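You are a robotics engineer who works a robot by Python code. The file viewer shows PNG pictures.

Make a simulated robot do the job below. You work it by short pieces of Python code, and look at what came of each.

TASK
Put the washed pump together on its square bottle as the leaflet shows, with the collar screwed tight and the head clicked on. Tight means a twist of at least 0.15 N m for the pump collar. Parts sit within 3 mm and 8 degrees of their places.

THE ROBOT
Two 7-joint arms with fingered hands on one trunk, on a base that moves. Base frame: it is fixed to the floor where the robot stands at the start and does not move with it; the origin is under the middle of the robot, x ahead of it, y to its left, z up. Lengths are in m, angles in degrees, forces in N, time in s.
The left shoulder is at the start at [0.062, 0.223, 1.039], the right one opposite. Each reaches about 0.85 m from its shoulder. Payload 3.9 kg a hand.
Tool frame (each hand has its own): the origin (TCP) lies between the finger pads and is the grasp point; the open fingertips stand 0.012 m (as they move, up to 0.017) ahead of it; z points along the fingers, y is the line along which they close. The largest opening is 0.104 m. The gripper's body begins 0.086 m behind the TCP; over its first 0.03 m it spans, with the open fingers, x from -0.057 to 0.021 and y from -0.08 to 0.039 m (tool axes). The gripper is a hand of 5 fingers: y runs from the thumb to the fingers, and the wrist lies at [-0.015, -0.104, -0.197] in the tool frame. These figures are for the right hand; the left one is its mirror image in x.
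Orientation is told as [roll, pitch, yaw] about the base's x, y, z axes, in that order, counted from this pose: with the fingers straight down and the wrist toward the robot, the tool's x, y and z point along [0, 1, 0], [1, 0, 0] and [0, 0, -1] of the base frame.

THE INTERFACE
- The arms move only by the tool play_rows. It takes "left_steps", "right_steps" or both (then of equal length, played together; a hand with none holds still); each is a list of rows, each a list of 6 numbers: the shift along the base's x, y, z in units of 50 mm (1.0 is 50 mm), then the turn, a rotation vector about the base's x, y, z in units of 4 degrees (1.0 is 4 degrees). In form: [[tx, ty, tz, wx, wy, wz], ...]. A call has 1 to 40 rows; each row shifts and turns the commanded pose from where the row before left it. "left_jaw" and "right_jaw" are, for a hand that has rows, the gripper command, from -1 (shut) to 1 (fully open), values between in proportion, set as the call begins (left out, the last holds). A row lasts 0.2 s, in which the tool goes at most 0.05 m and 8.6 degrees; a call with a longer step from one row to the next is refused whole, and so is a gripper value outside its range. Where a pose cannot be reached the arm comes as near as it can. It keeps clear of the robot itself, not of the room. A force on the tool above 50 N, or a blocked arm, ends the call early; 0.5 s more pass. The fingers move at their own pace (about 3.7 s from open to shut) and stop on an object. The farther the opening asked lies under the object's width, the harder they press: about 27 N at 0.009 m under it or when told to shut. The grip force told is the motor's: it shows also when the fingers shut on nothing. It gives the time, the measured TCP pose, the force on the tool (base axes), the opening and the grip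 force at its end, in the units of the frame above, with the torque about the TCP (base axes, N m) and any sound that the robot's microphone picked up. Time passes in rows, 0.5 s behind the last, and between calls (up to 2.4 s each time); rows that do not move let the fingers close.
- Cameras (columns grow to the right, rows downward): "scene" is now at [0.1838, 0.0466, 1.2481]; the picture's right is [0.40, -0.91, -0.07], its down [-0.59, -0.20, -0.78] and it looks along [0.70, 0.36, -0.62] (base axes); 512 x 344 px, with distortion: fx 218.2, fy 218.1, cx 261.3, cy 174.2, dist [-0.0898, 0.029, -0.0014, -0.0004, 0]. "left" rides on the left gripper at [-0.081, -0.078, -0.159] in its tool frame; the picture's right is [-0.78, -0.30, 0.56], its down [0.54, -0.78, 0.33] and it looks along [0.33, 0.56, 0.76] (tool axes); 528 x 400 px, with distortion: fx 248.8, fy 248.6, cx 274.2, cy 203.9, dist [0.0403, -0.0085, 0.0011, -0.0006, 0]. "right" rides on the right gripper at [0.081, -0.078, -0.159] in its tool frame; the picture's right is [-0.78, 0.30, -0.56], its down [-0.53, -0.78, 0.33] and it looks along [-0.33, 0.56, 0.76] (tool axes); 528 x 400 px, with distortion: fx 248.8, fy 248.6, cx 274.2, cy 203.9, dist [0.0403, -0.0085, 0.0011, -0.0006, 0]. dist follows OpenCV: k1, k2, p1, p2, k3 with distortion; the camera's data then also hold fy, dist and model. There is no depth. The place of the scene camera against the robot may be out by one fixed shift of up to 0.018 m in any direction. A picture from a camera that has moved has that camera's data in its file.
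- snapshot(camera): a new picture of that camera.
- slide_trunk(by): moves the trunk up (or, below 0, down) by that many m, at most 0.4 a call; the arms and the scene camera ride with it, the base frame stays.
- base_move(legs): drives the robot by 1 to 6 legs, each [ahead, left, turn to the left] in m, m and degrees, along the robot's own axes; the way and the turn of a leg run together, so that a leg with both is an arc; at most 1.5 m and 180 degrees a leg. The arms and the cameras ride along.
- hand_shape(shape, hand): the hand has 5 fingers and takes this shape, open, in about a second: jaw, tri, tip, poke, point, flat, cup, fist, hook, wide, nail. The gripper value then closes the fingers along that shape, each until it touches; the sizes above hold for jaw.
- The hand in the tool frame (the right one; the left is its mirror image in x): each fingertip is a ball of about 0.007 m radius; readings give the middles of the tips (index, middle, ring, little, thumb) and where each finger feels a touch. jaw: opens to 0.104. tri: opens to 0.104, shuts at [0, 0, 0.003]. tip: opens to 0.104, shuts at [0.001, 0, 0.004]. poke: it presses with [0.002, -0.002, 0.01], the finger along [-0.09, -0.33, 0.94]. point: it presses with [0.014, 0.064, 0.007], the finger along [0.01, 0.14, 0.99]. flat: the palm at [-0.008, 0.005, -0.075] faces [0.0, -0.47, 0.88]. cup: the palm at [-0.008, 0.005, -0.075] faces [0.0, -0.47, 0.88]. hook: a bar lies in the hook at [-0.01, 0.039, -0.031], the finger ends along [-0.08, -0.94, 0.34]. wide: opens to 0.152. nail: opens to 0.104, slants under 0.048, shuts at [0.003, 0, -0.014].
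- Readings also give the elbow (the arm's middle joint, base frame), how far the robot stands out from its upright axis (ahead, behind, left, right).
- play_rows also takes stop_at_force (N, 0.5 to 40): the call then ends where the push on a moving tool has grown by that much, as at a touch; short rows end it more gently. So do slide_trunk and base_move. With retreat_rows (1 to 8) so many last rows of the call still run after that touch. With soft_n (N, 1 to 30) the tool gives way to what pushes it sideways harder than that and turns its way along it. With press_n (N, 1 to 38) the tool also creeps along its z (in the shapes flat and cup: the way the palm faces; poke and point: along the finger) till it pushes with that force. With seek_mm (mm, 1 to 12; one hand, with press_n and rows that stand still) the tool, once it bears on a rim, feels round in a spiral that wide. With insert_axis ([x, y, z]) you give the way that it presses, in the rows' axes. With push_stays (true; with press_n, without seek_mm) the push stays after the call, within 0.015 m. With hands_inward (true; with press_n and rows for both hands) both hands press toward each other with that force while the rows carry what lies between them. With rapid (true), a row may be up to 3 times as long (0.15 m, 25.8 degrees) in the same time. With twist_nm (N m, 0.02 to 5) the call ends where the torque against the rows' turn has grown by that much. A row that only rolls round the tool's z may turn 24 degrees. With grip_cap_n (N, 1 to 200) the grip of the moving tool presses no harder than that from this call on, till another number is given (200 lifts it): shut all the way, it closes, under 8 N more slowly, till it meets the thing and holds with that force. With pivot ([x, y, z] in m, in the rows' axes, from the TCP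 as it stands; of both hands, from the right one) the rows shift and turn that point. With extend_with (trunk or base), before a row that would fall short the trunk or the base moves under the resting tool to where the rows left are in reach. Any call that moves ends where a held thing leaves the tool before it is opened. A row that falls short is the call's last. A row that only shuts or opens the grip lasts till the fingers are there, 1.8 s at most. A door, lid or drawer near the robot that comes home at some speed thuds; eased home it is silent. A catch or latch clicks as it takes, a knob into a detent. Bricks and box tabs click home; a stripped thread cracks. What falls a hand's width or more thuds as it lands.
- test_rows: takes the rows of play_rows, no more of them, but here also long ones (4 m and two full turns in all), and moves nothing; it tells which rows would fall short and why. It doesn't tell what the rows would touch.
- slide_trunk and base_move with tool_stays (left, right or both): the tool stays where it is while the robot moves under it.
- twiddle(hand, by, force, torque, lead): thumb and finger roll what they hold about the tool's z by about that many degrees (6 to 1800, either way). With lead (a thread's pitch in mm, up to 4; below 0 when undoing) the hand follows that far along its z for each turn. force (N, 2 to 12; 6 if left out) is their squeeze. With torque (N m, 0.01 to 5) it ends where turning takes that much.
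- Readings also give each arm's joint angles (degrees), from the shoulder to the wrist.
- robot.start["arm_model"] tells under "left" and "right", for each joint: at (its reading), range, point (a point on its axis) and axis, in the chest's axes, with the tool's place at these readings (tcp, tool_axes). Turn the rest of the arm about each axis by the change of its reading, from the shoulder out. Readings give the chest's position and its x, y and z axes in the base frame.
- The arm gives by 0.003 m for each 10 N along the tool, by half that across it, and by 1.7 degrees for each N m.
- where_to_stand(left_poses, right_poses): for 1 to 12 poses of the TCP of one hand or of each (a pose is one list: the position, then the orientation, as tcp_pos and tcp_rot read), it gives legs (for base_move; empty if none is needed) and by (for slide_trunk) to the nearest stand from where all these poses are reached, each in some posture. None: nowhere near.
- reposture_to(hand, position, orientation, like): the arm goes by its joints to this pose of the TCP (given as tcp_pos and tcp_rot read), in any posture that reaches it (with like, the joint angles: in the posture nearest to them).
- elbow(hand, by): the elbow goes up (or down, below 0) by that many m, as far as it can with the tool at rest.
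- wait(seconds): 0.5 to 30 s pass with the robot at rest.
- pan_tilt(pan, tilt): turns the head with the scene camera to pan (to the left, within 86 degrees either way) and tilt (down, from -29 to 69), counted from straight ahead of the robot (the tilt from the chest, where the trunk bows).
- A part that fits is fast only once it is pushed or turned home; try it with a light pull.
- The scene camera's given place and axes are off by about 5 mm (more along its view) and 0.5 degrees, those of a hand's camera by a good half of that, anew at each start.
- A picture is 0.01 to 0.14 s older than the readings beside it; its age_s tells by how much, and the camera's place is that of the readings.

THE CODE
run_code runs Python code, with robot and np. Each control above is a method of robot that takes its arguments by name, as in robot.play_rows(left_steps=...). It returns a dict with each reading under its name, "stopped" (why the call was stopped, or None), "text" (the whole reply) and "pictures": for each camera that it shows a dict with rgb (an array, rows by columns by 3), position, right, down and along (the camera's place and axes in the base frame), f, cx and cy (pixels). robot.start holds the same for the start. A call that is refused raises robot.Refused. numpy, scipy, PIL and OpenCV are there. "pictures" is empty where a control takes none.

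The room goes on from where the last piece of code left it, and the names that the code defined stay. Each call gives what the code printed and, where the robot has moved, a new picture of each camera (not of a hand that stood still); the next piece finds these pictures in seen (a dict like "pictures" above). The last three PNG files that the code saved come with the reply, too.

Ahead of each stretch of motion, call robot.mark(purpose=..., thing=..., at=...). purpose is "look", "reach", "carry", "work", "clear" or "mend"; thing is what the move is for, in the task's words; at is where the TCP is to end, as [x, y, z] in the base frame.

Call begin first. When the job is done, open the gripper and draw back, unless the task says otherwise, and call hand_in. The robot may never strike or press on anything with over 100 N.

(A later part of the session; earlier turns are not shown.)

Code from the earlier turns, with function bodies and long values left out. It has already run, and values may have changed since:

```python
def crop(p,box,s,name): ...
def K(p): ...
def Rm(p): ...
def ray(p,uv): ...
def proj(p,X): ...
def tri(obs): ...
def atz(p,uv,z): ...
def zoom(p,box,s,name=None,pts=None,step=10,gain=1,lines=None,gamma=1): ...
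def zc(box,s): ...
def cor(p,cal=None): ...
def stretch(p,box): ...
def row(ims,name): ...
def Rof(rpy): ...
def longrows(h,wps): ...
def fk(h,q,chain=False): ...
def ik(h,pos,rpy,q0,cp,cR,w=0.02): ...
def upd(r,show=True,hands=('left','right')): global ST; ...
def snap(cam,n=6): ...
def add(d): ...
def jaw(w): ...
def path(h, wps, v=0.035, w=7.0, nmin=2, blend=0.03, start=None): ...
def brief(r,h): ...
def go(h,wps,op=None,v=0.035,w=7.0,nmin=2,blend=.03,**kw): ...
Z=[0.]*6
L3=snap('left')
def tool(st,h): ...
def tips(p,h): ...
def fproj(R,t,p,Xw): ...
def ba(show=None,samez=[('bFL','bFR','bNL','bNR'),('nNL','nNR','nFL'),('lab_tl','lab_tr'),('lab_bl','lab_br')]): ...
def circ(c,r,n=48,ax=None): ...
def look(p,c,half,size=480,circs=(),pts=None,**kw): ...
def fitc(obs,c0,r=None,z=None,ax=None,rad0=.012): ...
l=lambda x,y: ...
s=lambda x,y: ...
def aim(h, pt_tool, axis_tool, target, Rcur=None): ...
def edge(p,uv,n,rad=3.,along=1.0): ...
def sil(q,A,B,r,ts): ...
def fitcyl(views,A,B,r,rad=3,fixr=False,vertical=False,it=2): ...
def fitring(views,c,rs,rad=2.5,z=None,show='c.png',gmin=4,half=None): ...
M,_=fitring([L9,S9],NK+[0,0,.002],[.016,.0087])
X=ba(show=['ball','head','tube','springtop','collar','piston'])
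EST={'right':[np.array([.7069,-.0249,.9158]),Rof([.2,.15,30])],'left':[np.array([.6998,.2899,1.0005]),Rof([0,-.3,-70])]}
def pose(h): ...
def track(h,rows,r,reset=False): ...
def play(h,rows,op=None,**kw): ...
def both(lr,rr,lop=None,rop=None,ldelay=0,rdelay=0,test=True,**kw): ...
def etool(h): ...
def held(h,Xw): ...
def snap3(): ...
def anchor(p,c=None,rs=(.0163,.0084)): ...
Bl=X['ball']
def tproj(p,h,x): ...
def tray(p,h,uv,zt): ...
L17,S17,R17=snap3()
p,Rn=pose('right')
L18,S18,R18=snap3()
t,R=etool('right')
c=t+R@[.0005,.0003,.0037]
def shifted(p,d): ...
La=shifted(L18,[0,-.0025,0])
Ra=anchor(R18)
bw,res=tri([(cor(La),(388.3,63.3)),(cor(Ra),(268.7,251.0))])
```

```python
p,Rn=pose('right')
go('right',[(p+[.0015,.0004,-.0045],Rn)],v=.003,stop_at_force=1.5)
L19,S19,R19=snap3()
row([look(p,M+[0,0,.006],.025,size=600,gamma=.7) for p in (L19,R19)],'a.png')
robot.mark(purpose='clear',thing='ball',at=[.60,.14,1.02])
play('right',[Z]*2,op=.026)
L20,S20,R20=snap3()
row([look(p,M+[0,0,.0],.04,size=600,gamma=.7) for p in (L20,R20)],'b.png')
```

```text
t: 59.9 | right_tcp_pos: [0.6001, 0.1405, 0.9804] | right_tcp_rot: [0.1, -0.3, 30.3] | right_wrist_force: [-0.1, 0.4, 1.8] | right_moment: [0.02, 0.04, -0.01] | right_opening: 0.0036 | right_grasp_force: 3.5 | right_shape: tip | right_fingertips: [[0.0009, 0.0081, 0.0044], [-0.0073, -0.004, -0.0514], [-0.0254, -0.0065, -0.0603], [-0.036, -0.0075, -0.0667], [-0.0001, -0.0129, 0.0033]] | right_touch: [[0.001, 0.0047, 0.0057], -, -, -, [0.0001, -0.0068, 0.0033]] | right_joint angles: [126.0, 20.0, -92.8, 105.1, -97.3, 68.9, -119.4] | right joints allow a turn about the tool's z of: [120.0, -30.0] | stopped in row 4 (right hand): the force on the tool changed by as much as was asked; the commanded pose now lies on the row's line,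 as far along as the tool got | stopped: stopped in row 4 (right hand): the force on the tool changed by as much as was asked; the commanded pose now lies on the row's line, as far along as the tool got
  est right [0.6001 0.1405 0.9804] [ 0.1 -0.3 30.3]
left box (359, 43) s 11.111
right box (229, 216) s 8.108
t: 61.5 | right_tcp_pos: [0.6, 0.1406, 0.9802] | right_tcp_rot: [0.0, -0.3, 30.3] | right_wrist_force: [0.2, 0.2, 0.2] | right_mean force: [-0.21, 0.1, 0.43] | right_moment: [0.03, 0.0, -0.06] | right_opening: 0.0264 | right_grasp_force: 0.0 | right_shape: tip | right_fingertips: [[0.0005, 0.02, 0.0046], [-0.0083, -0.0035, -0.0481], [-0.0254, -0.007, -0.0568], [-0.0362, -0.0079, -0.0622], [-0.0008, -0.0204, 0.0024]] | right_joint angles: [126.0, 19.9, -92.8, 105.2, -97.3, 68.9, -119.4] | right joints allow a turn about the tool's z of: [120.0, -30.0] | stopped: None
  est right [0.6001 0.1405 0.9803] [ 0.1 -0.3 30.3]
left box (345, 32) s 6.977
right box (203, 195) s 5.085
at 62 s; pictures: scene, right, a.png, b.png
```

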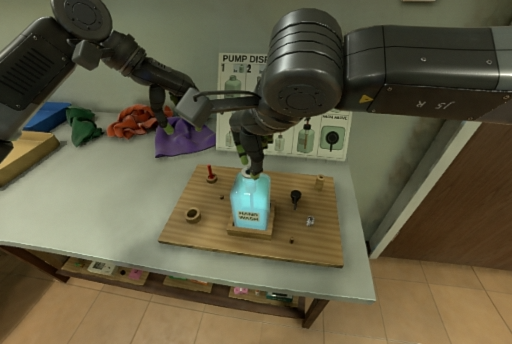

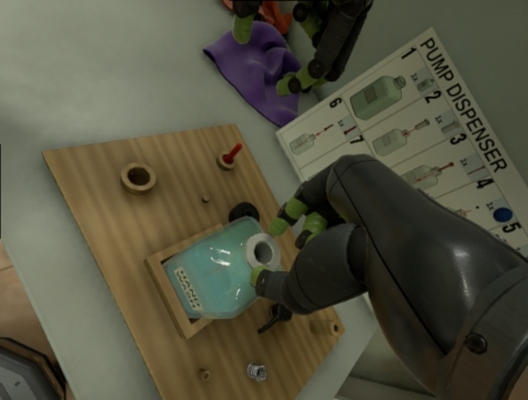

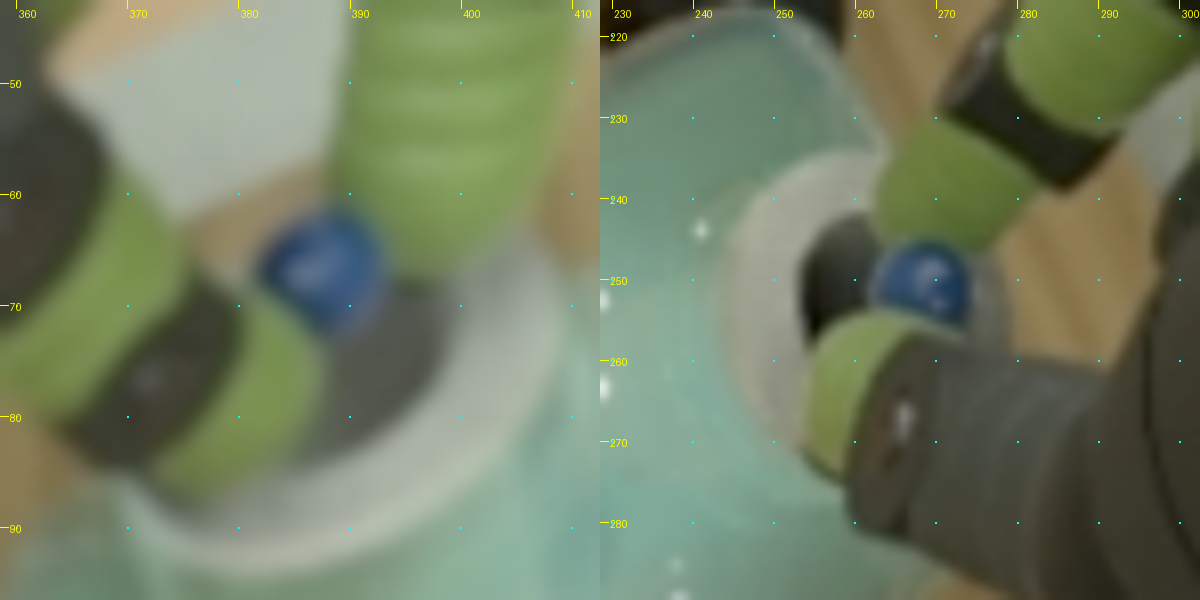

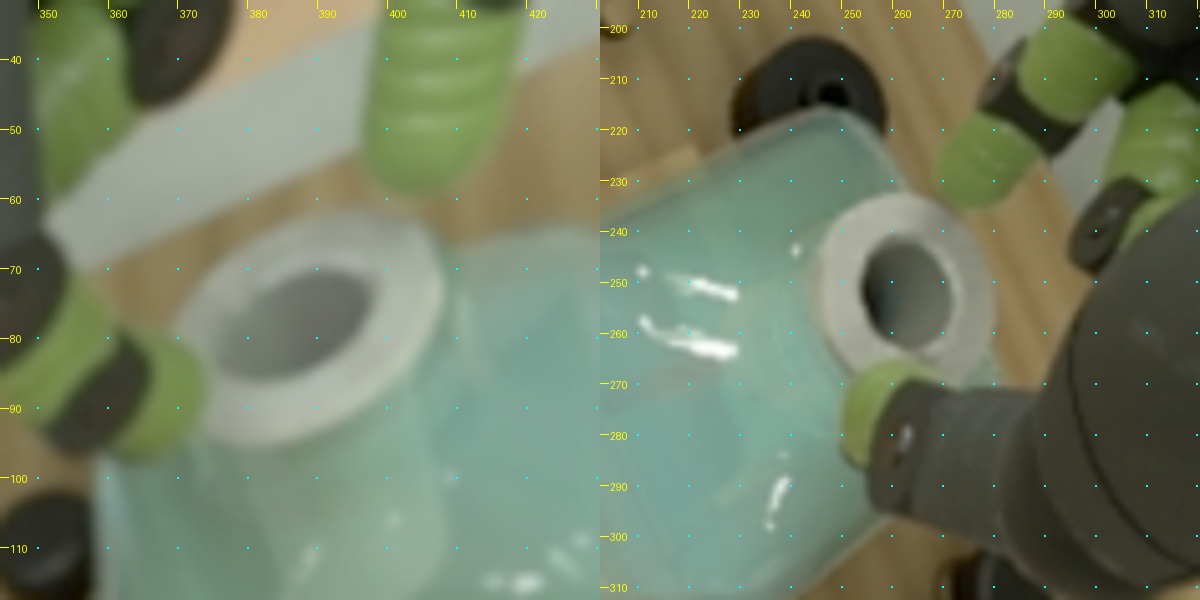

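```python
Sp=X['springtop']
robot.mark(purpose='reach',thing='spring',at=[float(Sp[0]),float(Sp[1]),.838])
p,Rn=pose('right')
rows=path('right',[(p+[0,0,.035],Rn),([.618,.028,1.01],[0,0,-6])],v=.025,w=6,blend=.02)
print(robot.test_rows(right_steps=rows)['text'][:100])
play('right',rows)
L21,S21,R21=snap3()
row([look(R21,M,.025,size=600,gamma=.5),look(L21,M-[0,0,.05],.08,size=600)],'a.png')
M2,_=fitring([L21,S21,R21],M,[.0163,.0085])
row([look(p,Sp-[0,0,.012],.025,size=380,circs=[(Sp,.0075),(Sp-[0,0,.0245],.0075)]) for p in (L3,S21,R20,R21)],'b.png')
```

```text
every row is in reach
right fingertips at the last pose, as now bent (base frame): [[0.638, 0.027, 1
t: 63.9 | right_tcp_pos: [0.6202, 0.0283, 1.0135] | right_tcp_rot: [0.2, 0.3, -6.1] | right_wrist_force: [1.3, -0.6, -0.1] | right_moment: [0.02, 0.02, -0.03] | right_opening: 0.0264 | right_grasp_force: 0.1 | right_shape: tip | right_fingertips: [[0.0005, 0.02, 0.0046], [-0.0083, -0.0035, -0.0481], [-0.0243, -0.0074, -0.0545], [-0.0362, -0.0079, -0.0622], [-0.0008, -0.0204, 0.0024]] | right_joint angles: [134.3, 28.2, -97.4, 108.0, -95.7, 86.0, -94.5] | right joints allow a turn about the tool's z of: [120.0, -60.0] | stopped: None
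  est right [0.6202 0.0283 1.0135] [ 0.2  0.3 -6.1]
right box (58, 195) s 8.571
left box (321, 33) s 3.896
ring [0.6016 0.1405 0.9682] [0.017  0.0084] 192 0.55
left box (349, 41) s 5.946
scene box (227, 150) s 10.476
right box (45, 179) s 4.583
left box (446, 3) s 9.048
scene box (297, 209) s 15.833
right box (235, 351) s 9.5
right box (181, 280) s 9.5
at 64 s; pictures: scene, right, a.png, c.png, b.png
```

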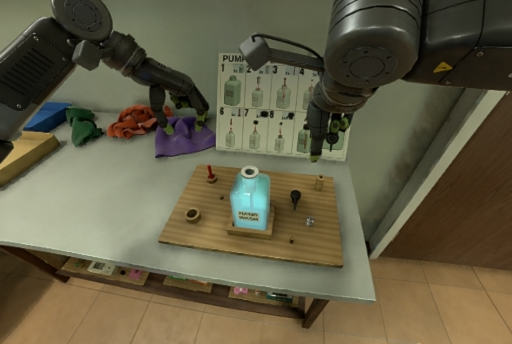

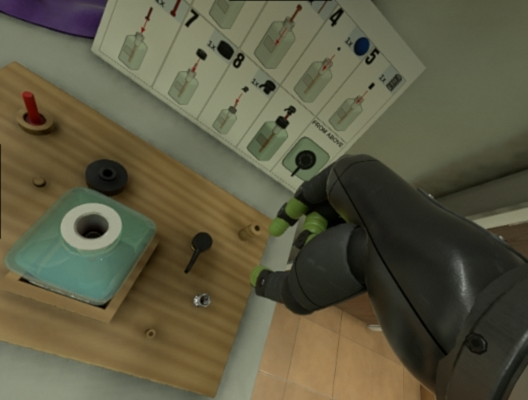

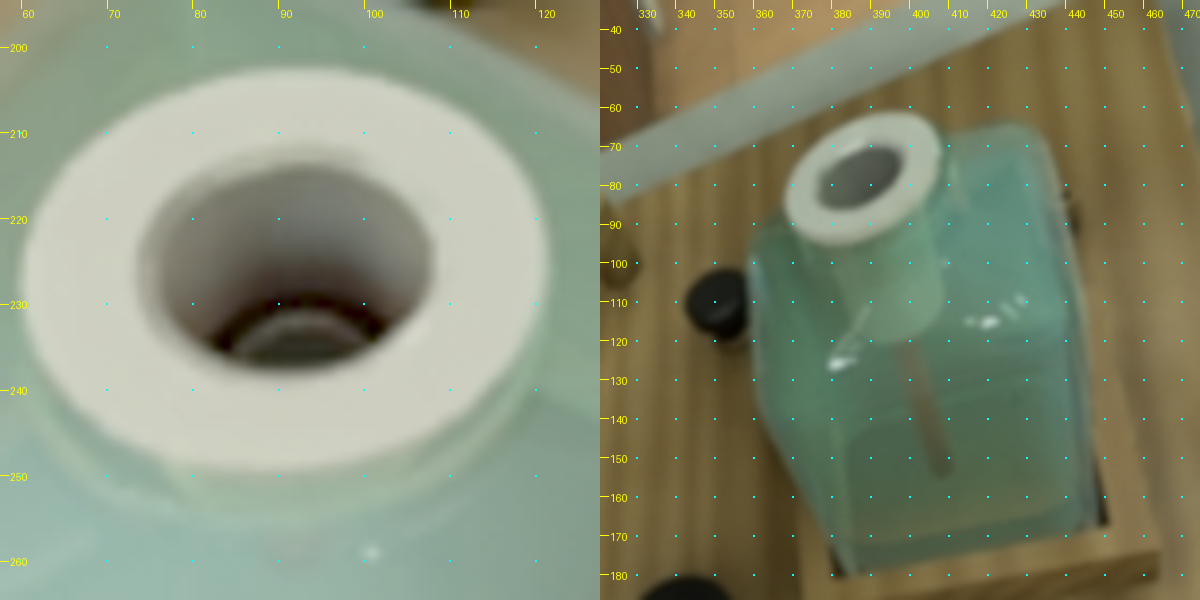

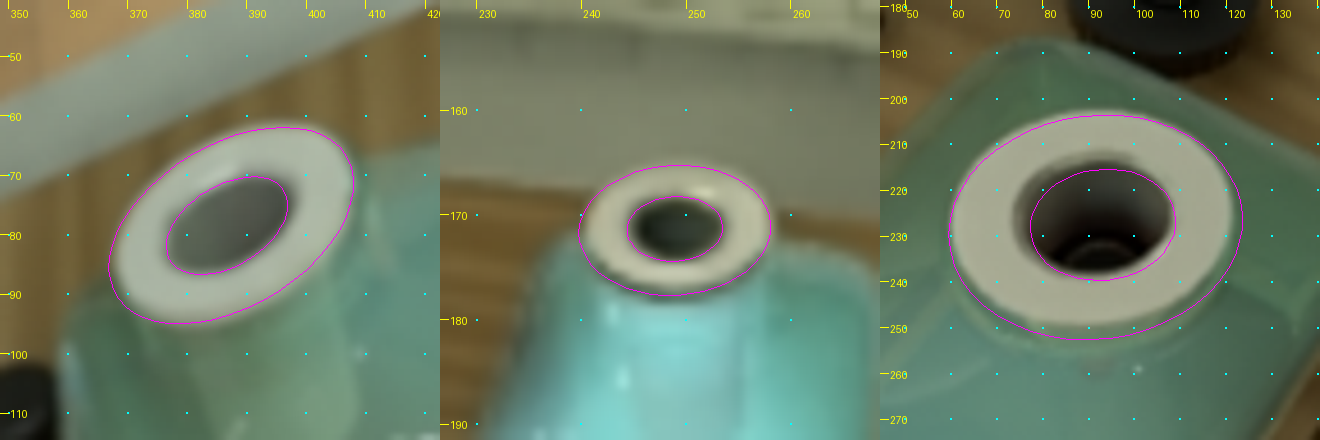

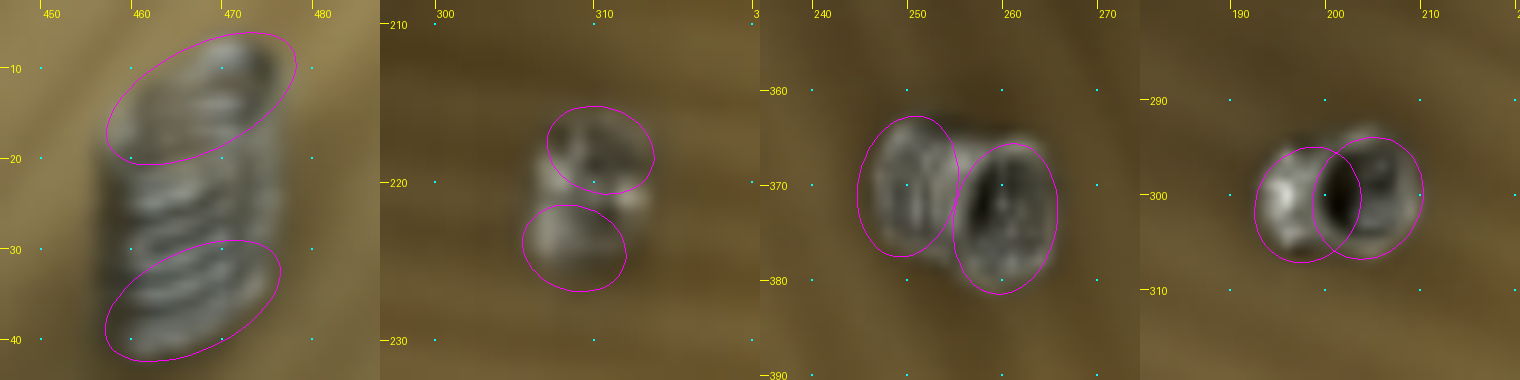

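```python
Rb=snap('right',24)
Ra=anchor(Rb,M2*[1,1,0]+[0,0,.9695],(.016,.0088))
Mz=M2*[1,1,0]+[0,0,.9695]
row([look(Ra,Mz,.012,size=600,gain=3,gamma=.7),look(Ra,Mz,.012,size=600,gain=3,gamma=.7,circs=[(Mz-[0,0,.036],.005),(Mz-[0,0,.036],.0075)])],'a.png')
print(Rb['rgb'][226:239,92])
zoom(S21,(130,120,380,310),5.5,'b.png')
```

```text
ring [0.6021 0.1415 0.9695] [0.0162 0.0086] 64 0.12
right box (75, 208) s 17.647
right box (75, 208) s 17.647
[[19 15 11]
 [16 11  8]
 [11  8  6]
 [ 5  2  0]
 [ 3  1  0]
 [17 15 10]
 [35 33 27]
 [19 18 13]
 [ 9  8  4]
 [ 9  8  5]
 [ 8  7  3]
 [18 18 11]
 [66 66 55]]
at 64 s; pictures: a.png, b.png
```

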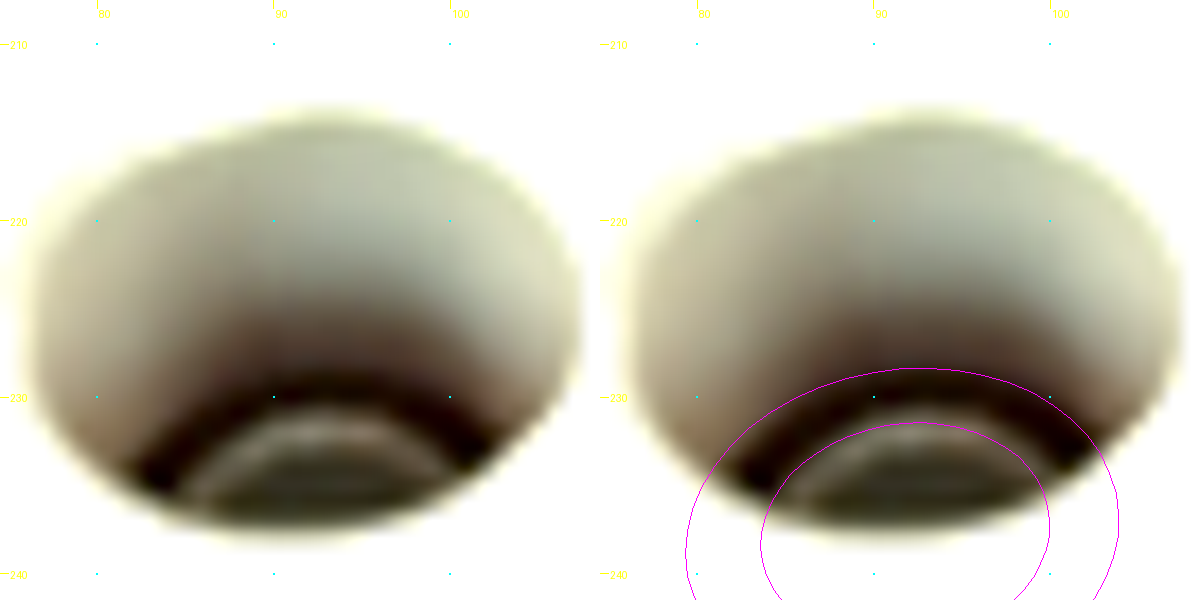

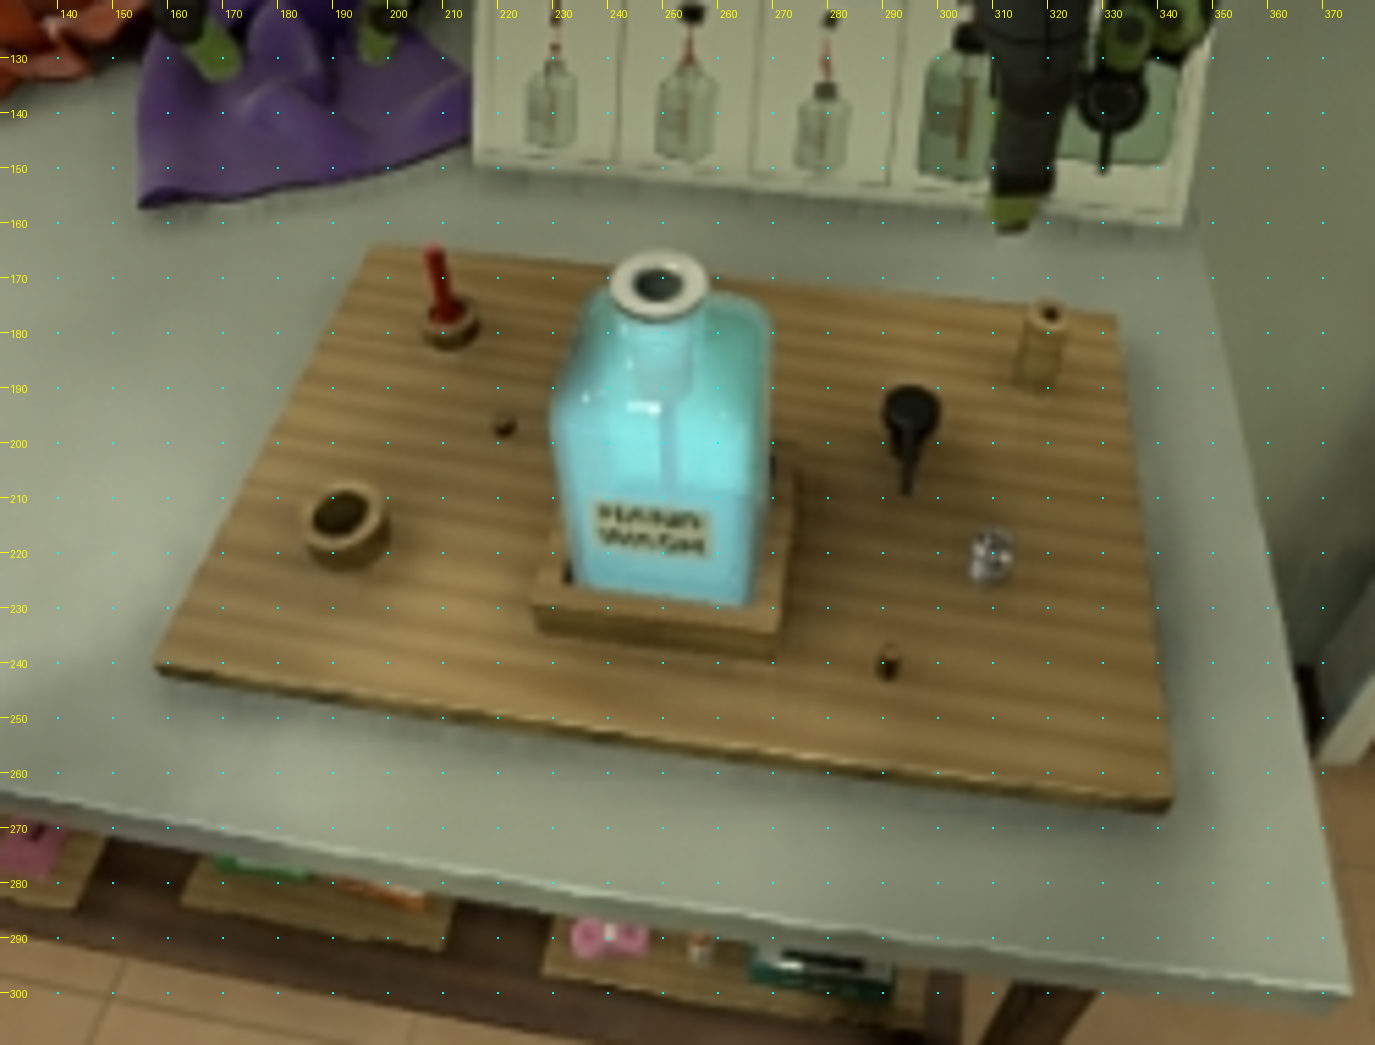

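```python
EST['right']=[np.array([.619,.028,1.0118]),Rof([.1,.2,-6.1])]
M=np.array([.6008,.1398,.9695])
go('right',[([Sp[0],Sp[1],.91],[0,0,8]),([Sp[0],Sp[1],.858],[0,0,10])],v=.02,w=5,blend=.03)
L22,S22,R22=snap3()
row([look(p,Sp-[0,0,.005],.035,size=640,pts=tips(p,'right')[[0,4]],circs=[(Sp,.0072),(Sp-[0,0,.0245],.0072)],gamma=.7) for p in (S22,R22)],'a.png')
```

```text
t: 66.9 | right_tcp_pos: [0.5954, 0.0098, 0.8559] | right_tcp_rot: [-0.3, 0.3, 9.8] | right_wrist_force: [0.5, 0.1, 0.0] | right_moment: [0.0, 0.0, 0.01] | right_opening: 0.0264 | right_grasp_force: 0.1 | right_shape: tip | right_fingertips: [[0.0005, 0.02, 0.0046], [-0.0083, -0.0035, -0.0481], [-0.0243, -0.0074, -0.0545], [-0.0362, -0.0079, -0.0622], [-0.0008, -0.0204, 0.0024]] | right_joint angles: [119.4, 36.9, -107.1, 124.3, -118.4, 70.7, -94.8] | right joints allow a turn about the tool's z of: [310.0, -50.0] | stopped: None
  est right [0.5956 0.0087 0.8574] [-0.1  0.1  9.9]
scene box (292, 200) s 17.778
right box (209, 207) s 6.531
at 67 s; pictures: scene, right, a.png
```

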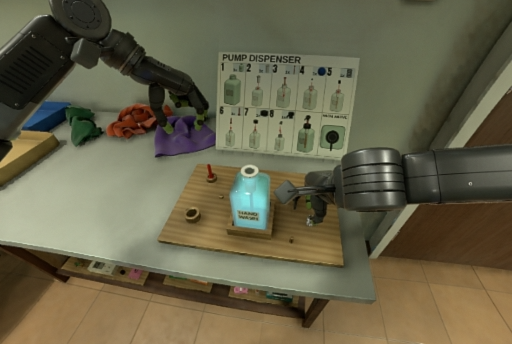

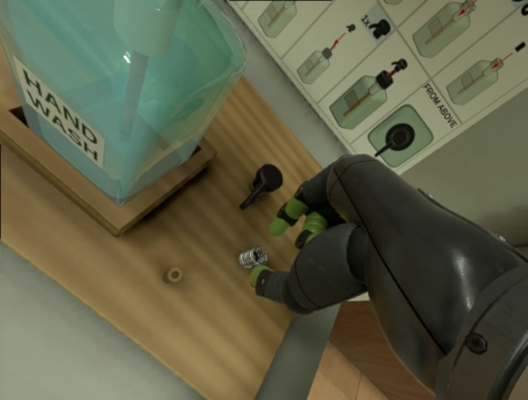

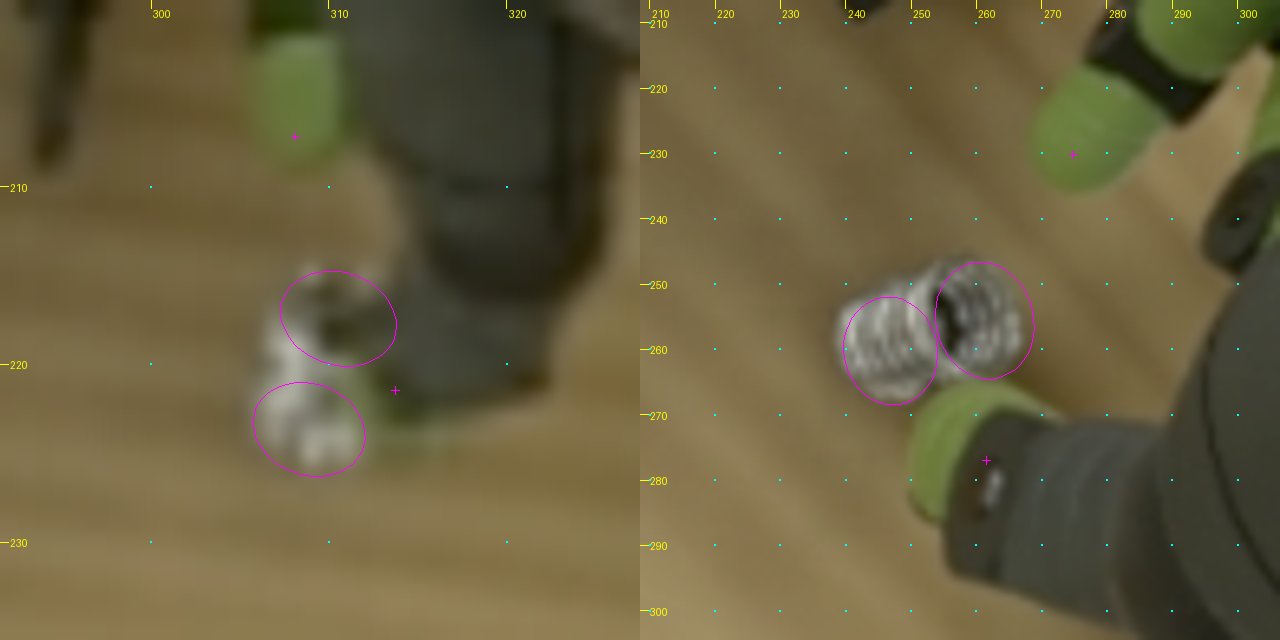

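```python
t,R=etool('right');b1=tray(R22,'right',(245.9,259.3),t[2]-.815);b2=tray(R22,'right',(259.2,255),t[2]-.8385);print(b1,b2)
bt=(b1+b2)/2;bt[2]=t[2]-.8335
tgt=t+R@(bt-[.0006,.0005,.0036]);print(tgt)
go('right',[(tgt,[0,0,10])],v=.008)
L23,S23,R23=snap3()
row([look(p,Sp-[0,0,.005],.03,size=640,pts=tips(p,'right')[[0,4]],gamma=.7) for p in (S23,R23)],'a.png')
```

```text
[-0.0007  0.001   0.0424] [-0.0006  0.0006  0.0189]
[0.5961 0.0075 0.8371]
t: 68.4 | right_tcp_pos: [0.5966, 0.0083, 0.8374] | right_tcp_rot: [0.2, -0.1, 9.9] | right_wrist_force: [0.1, 0.3, 0.0] | right_moment: [0.04, -0.02, -0.01] | right_opening: 0.0264 | right_grasp_force: 0.0 | right_shape: tip | right_fingertips: [[0.0005, 0.02, 0.0046], [-0.0083, -0.0035, -0.0481], [-0.0243, -0.0074, -0.0545], [-0.0362, -0.0079, -0.0622], [-0.0008, -0.0204, 0.0024]] | right_joint angles: [116.8, 37.2, -108.4, 125.0, -122.7, 69.8, -92.9] | right joints allow a turn about the tool's z of: [310.0, -50.0] | stopped: None
  est right [0.5962 0.0077 0.8372] [ 0.1 -0.  10. ]
scene box (295, 203) s 21.333
right box (223, 205) s 6.957
at 68 s; pictures: scene, right, a.png
```

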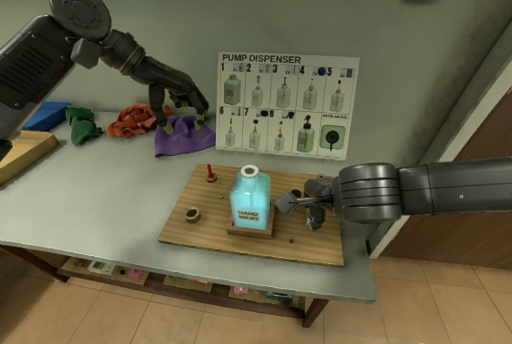

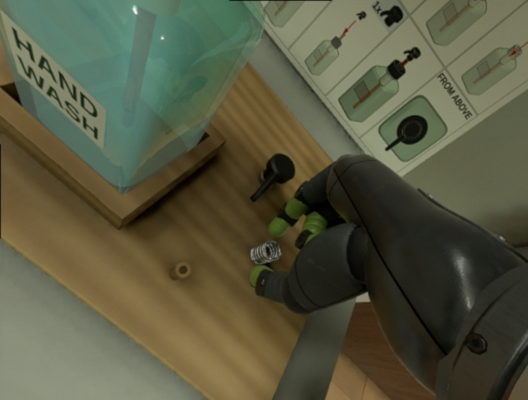

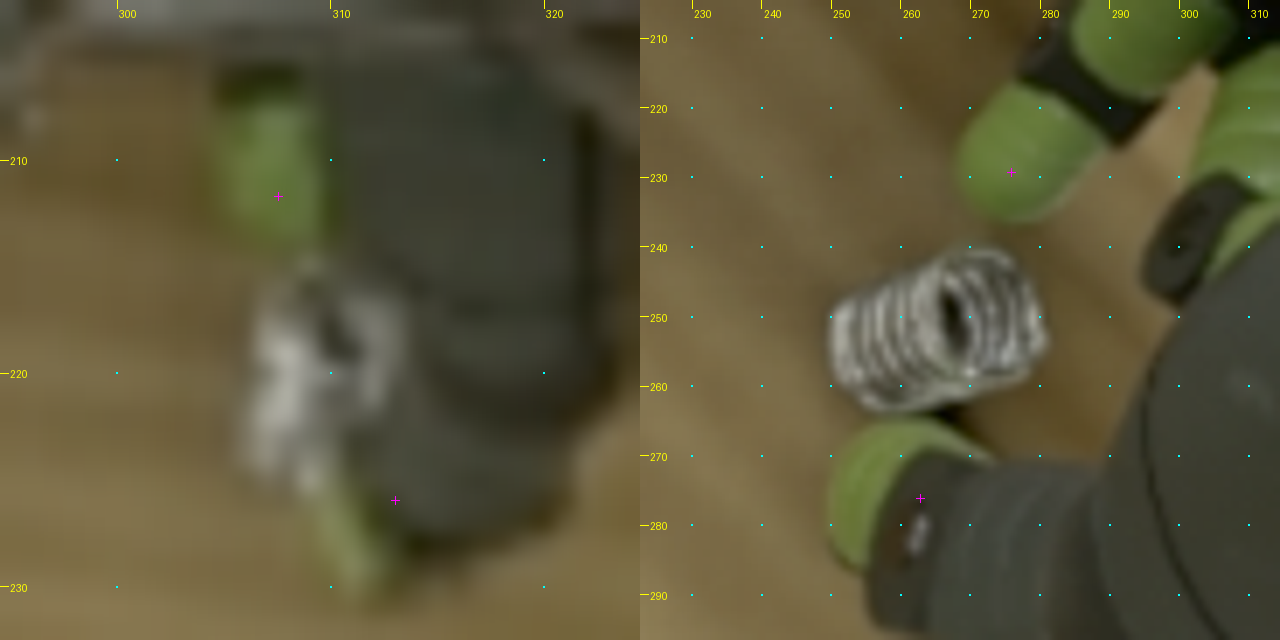

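```python
play('right',[Z]*5,op=0.0,grip_cap_n=3.5)
L24,S24,R24=snap3()
row([look(p,Sp-[0,0,.005],.03,size=640,pts=tips(p,'right')[[0,4]],gamma=.7) for p in (S24,R24)],'a.png')
```

```text
t: 70.4 | right_tcp_pos: [0.5978, 0.0083, 0.8371] | right_tcp_rot: [0.2, -0.2, 9.9] | right_wrist_force: [-0.7, -0.8, 0.3] | right_mean force: [-0.2, 0.18, -0.01] | right_moment: [-0.01, 0.06, 0.01] | right_opening: 0.0111 | right_grasp_force: 3.6 | right_shape: tip | right_fingertips: [[0.0006, 0.0129, 0.0033], [-0.0079, -0.0039, -0.0544], [-0.0247, -0.006, -0.061], [-0.036, -0.0069, -0.0671], [-0.0002, -0.0147, 0.0028]] | right_touch: [[0.0011, 0.0085, 0.0042], -, -, -, [0.0004, -0.0084, 0.0031]] | right_joint angles: [116.8, 37.3, -108.4, 125.0, -122.7, 69.8, -93.0] | right joints allow a turn about the tool's z of: [310.0, -50.0] | stopped: None
  est right [0.5967 0.0079 0.8372] [ 0.1 -0.1  9.9]
scene box (295, 203) s 21.333
right box (223, 204) s 7.111
at 70 s; pictures: scene, right, a.png
```

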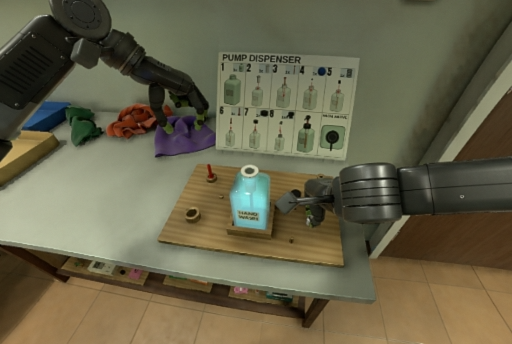

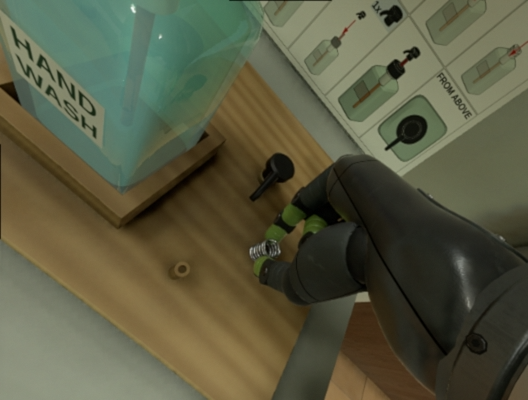

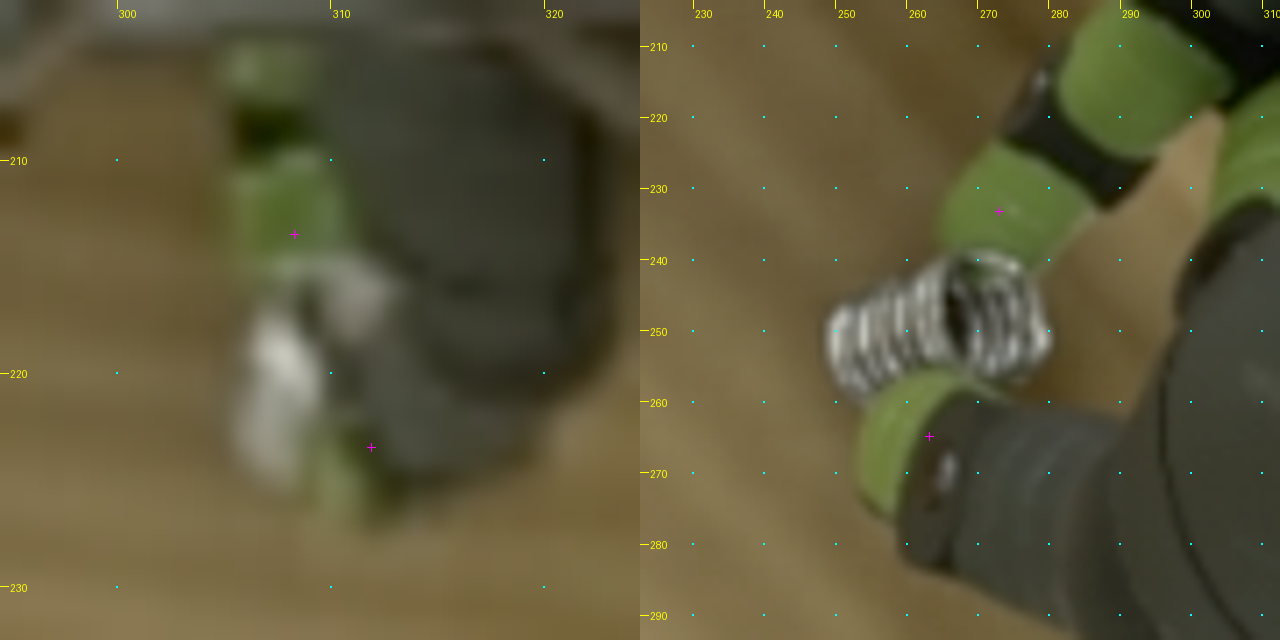

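```python
robot.mark(purpose='carry',thing='spring',at=[.6008,.1398,.982])
p,Rn=pose('right')
go('right',[(p+[0,0,.16],[0,0,14]),([.6008,.1393,1.03],[0,0,36]),([.6008,.1393,.999],[0,0,36])],v=.02,w=4,blend=.03)
L25,S25,R25=snap3()
t,R=etool('right');c=t+R@[.001,.001,.022];c2=t+R@[.001,.001,-.002]
row([look(p,M+[0,0,.012],.028,size=480,circs=[(M,.0163),(M,.0085),(c,.0072),(c2,.0072)],gamma=.7) for p in (L25,S25,R25)],'a.png')
row([look(p,M+[0,0,.012],.028,size=480,gamma=.7) for p in (L25,S25,R25)],'b.png')
```

```text
t: 75.5 | right_tcp_pos: [0.6005, 0.1387, 0.9982] | right_tcp_rot: [0.0, 0.1, 35.9] | right_wrist_force: [0.6, 0.2, -0.7] | right_moment: [0.0, -0.02, 0.0] | right_opening: 0.0111 | right_grasp_force: 3.3 | right_shape: tip | right_fingertips: [[0.0006, 0.0129, 0.0033], [-0.0079, -0.0039, -0.0544], [-0.0253, -0.0062, -0.0614], [-0.036, -0.0069, -0.0671], [-0.0002, -0.0147, 0.0028]] | right_touch: [[0.0004, 0.0084, 0.0037], -, -, -, [-0.0003, -0.0075, 0.0031]] | right_joint angles: [127.4, 21.1, -92.3, 103.3, -92.2, 66.6, -128.3] | right joints allow a turn about the tool's z of: [120.0, -30.0] | stopped: None
  est right [0.6007 0.1391 0.9988] [ 0.  0. 36.]
left box (353, 35) s 7.742
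scene box (231, 148) s 13.333
right box (218, 213) s 6.0
left box (353, 35) s 7.742
scene box (231, 148) s 13.333
right box (218, 213) s 6.0
at 75 s; pictures: scene, right, a.png, b.png
```

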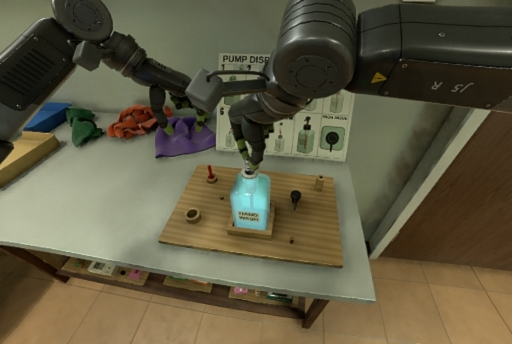

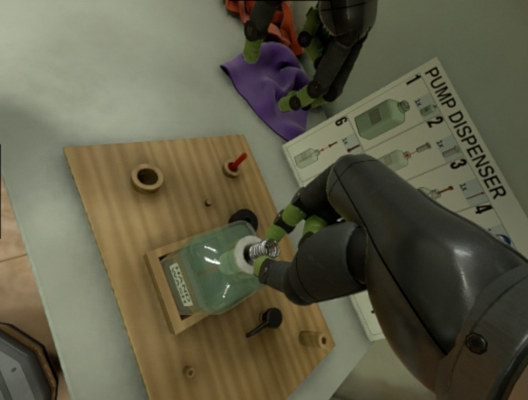

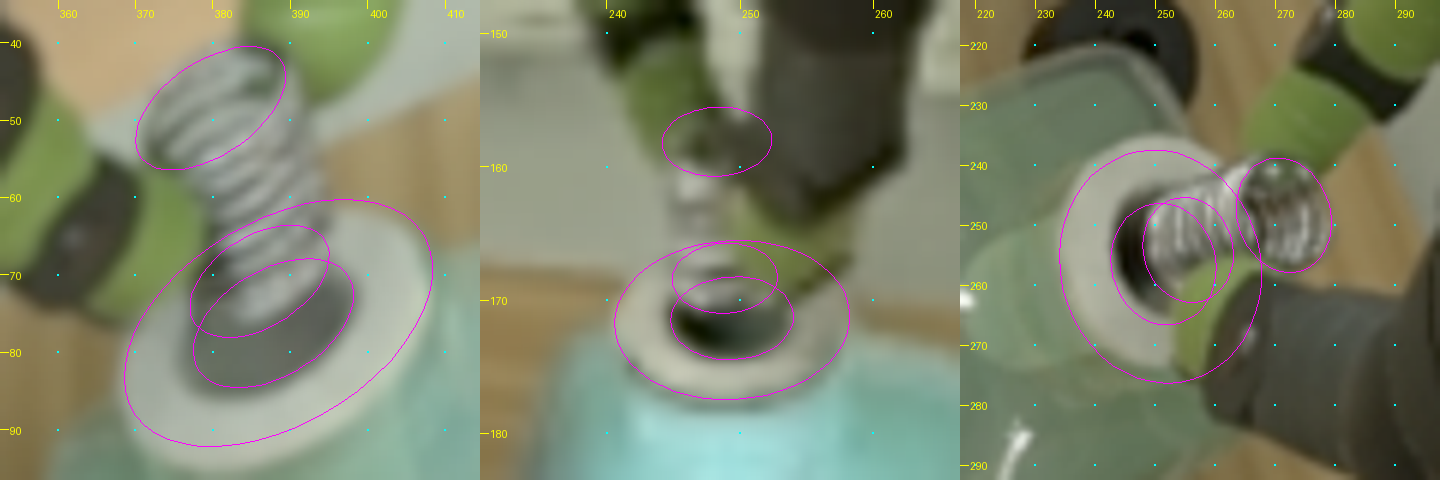

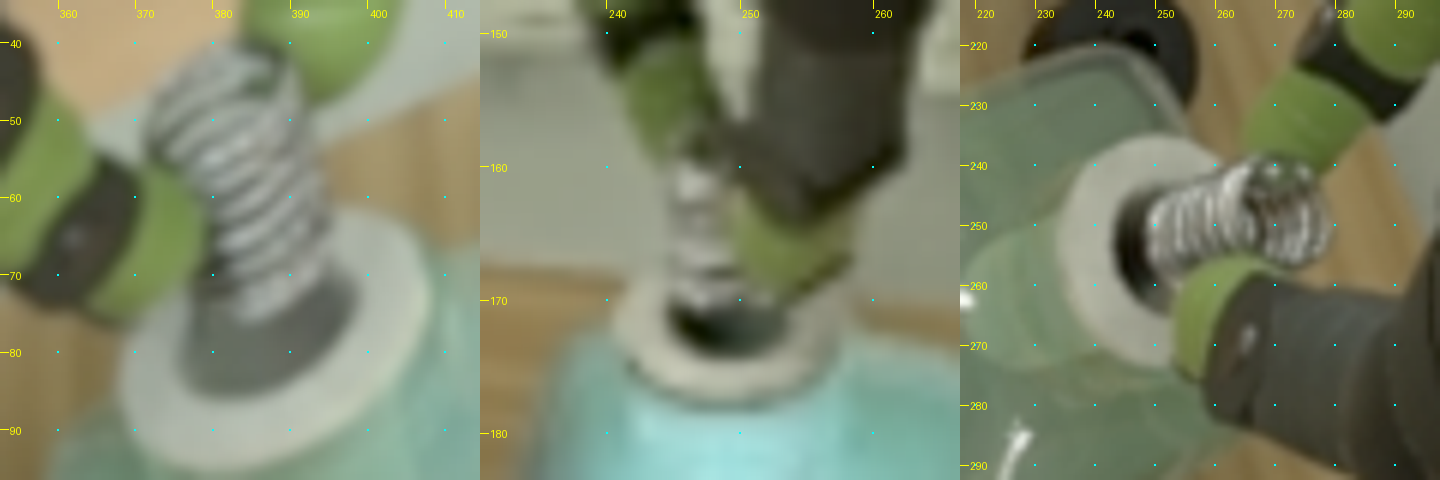

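```python
def rel(c,lst):
    return tri([(cor(p),proj(cor(p),c)[0]+d) for p,d in lst])
cc,res=rel(c,[(L25,(1.7,-2.4)),(S25,(.1,0)),(R25,(.8,1.0))]);print(cc-M,res)
p,Rn=pose('right');d=(M-cc)*[1,1,0]
go('right',[(p+d-[0,0,.004],Rn),([p[0]+d[0],p[1]+d[1],.982],Rn)],v=.003,blend=.002,stop_at_force=1.5)
L26,S26,R26=snap3()
row([look(p,M+[0,0,.006],.028,size=480,gamma=.7) for p in (L26,S26,R26)],'b.png')
```

```text
[-0.0012  0.0002  0.0087] [array([-0.5, -0.1]), array([ 0.1, -0.1]), array([-0.8, -0. ])]
t: 77.6 | right_tcp_pos: [0.6012, 0.1401, 0.9836] | right_tcp_rot: [0.0, 0.1, 35.9] | right_wrist_force: [0.5, 0.2, 0.3] | right_moment: [0.03, -0.02, 0.0] | right_opening: 0.0111 | right_grasp_force: 3.5 | right_shape: tip | right_fingertips: [[0.0006, 0.0129, 0.0033], [-0.0079, -0.0039, -0.0544], [-0.0253, -0.0062, -0.0614], [-0.036, -0.0069, -0.0671], [-0.0002, -0.0147, 0.0028]] | right_touch: [[0.0013, 0.0079, 0.0043], -, -, -, [-0.0001, -0.0081, 0.0028]] | right_joint angles: [126.0, 21.2, -93.4, 104.4, -94.3, 65.5, -126.9] | right joints allow a turn about the tool's z of: [120.0, -30.0] | stopped: None
  est right [0.6017 0.1393 0.9825] [ 0.   0.1 35.9]
left box (355, 40) s 7.742
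scene box (231, 150) s 13.333
right box (223, 211) s 5.714
at 78 s; pictures: scene, right, b.png
```

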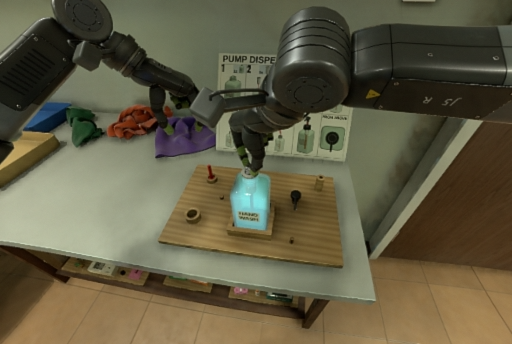

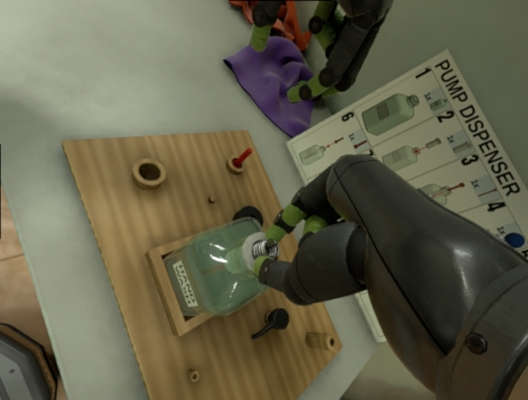

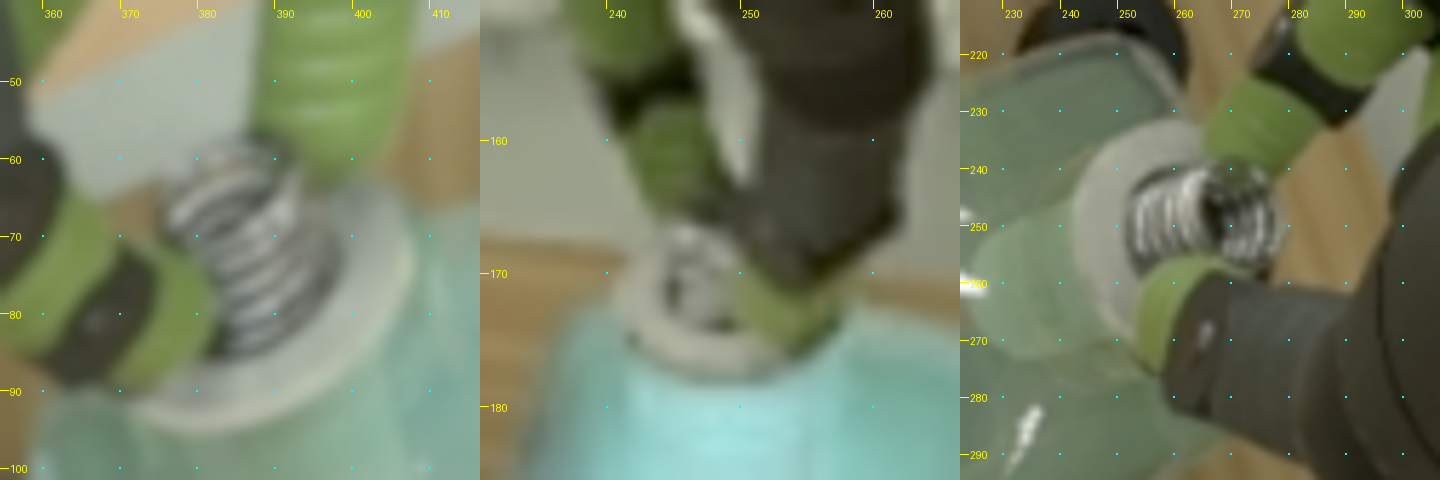

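```python
robot.mark(purpose='clear',thing='spring',at=[.66,-.03,1.0])
play('right',[[0,0,-.001/.05,0,0,0],Z],op=.027)
Pi=X['piston']
robot.mark(purpose='reach',thing='piston',at=[float(Pi[0]),float(Pi[1]),.867])
brief(upd(robot.hand_shape(shape='tip',hand='left'),False),'left')
p,Rn=pose('right')
rr=path('right',[(p+[0,0,.035],Rn),([.66,-.03,1.0],[0,0,40])],v=.022,blend=.02)
lr=path('left',[(Pi+[0,0,.06],[0,0,-62]),(Pi+[0,0,.02],[0,0,-60])],v=.012,blend=.025)
both(lr,rr,lop=.022)
L27,S27,R27=snap3()
row([look(R27,M,.025,gamma=.6)]+[look(p,Pi-[0,0,.015],.045,pts=tips(p,'left')[[0,4]],circs=[(Pi,.004),(Pi-[0,0,.046],.008)],gamma=.7) for p in (S27,L27)],'a.png')
```

```text
t: 78.5 | right_tcp_pos: [0.601, 0.14, 0.9806] | right_tcp_rot: [0.0, 0.1, 35.9] | right_wrist_force: [0.9, -0.2, -0.3] | right_moment: [-0.01, -0.02, -0.01] | right_opening: 0.0185 | right_grasp_force: 0.1 | right_shape: tip | right_fingertips: [[0.0005, 0.0169, 0.0039], [-0.0079, -0.0039, -0.0544], [-0.0245, -0.0056, -0.0605], [-0.0369, -0.0069, -0.0667], [-0.0001, -0.0189, 0.0034]] | right_joint angles: [125.9, 21.2, -93.4, 104.5, -94.5, 65.4, -126.9] | right joints allow a turn about the tool's z of: [120.0, -30.0] | stopped: None
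  est right [0.6015 0.1395 0.9812] [ 0.   0.1 35.9]
t: 79.5 | left_tcp_pos: [0.6989, 0.2903, 1.0024] | left_tcp_rot: [-0.1, -0.6, -69.9] | left_wrist_force: [0.4, -0.2, -0.4] | left_moment: [-0.02, -0.02, -0.02] | left_opening: 0.0944 | left_grasp_force: 0.2 | left_shape: tip | left_fingertips: [[-0.0015, 0.0584, 0.0019], [0.0092, -0.004, -0.045], [0.0251, -0.0072, -0.0553], [0.0363, -0.0093, -0.062], [0.0007, -0.0582, 0.0017]] | left_joint angles: [103.2, 42.1, -63.6, 75.2, 106.4, -86.8, -33.0] | stopped: None
t: 83.3 | left_tcp_pos: [0.725, 0.2643, 0.8906] | left_tcp_rot: [-0.3, -0.2, -59.9] | left_wrist_force: [0.9, -0.6, 0.2] | left_moment: [0.01, 0.01, 0.01] | left_opening: 0.0211 | left_grasp_force: 0.0 | left_shape: tip | left_fingertips: [[-0.0001, 0.0186, 0.0037], [0.009, -0.0041, -0.0471], [0.0251, -0.0072, -0.0553], [0.0368, -0.008, -0.0621], [-0.0004, -0.0185, 0.0034]] | left_joint angles: [93.1, 42.4, -68.6, 80.8, 96.9, -71.0, -24.2] | right_tcp_pos: [0.6602, -0.0309, 1.001] | right_tcp_rot: [-0.2, 0.3, 40.1] | right_wrist_force: [-1.3, -0.1, -0.7] | right_moment: [-0.03, -0.01, -0.01] | right_opening: 0.0264 | right_grasp_force: 0.0 | right_shape: tip | right_fingertips: [[0.0002, 0.0216, 0.004], [-0.0087, -0.0042, -0.0467], [-0.0252, -0.0071, -0.0564], [-0.0356, -0.007, -0.0613], [-0.0006, -0.0224, 0.0034]] | right_joint angles: [122.8, 44.2, -90.8, 100.1, -83.2, 66.6, -161.0] | left joints allow a turn about the tool's z of: [70.0, -190.0] | right joints allow a turn about the tool's z of: [160.0, 0.0] | stopped: None
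  est left [0.7256 0.2646 0.89  ] [ -0.1  -0.1 -60. ]
  est right [ 0.6601 -0.0303  1.0003] [-0.1  0.1 40. ]
right box (69, 48) s 8.276
scene box (190, 150) s 12.632
left box (241, 199) s 4.068
at 83 s; pictures: scene, right, left, a.png
```

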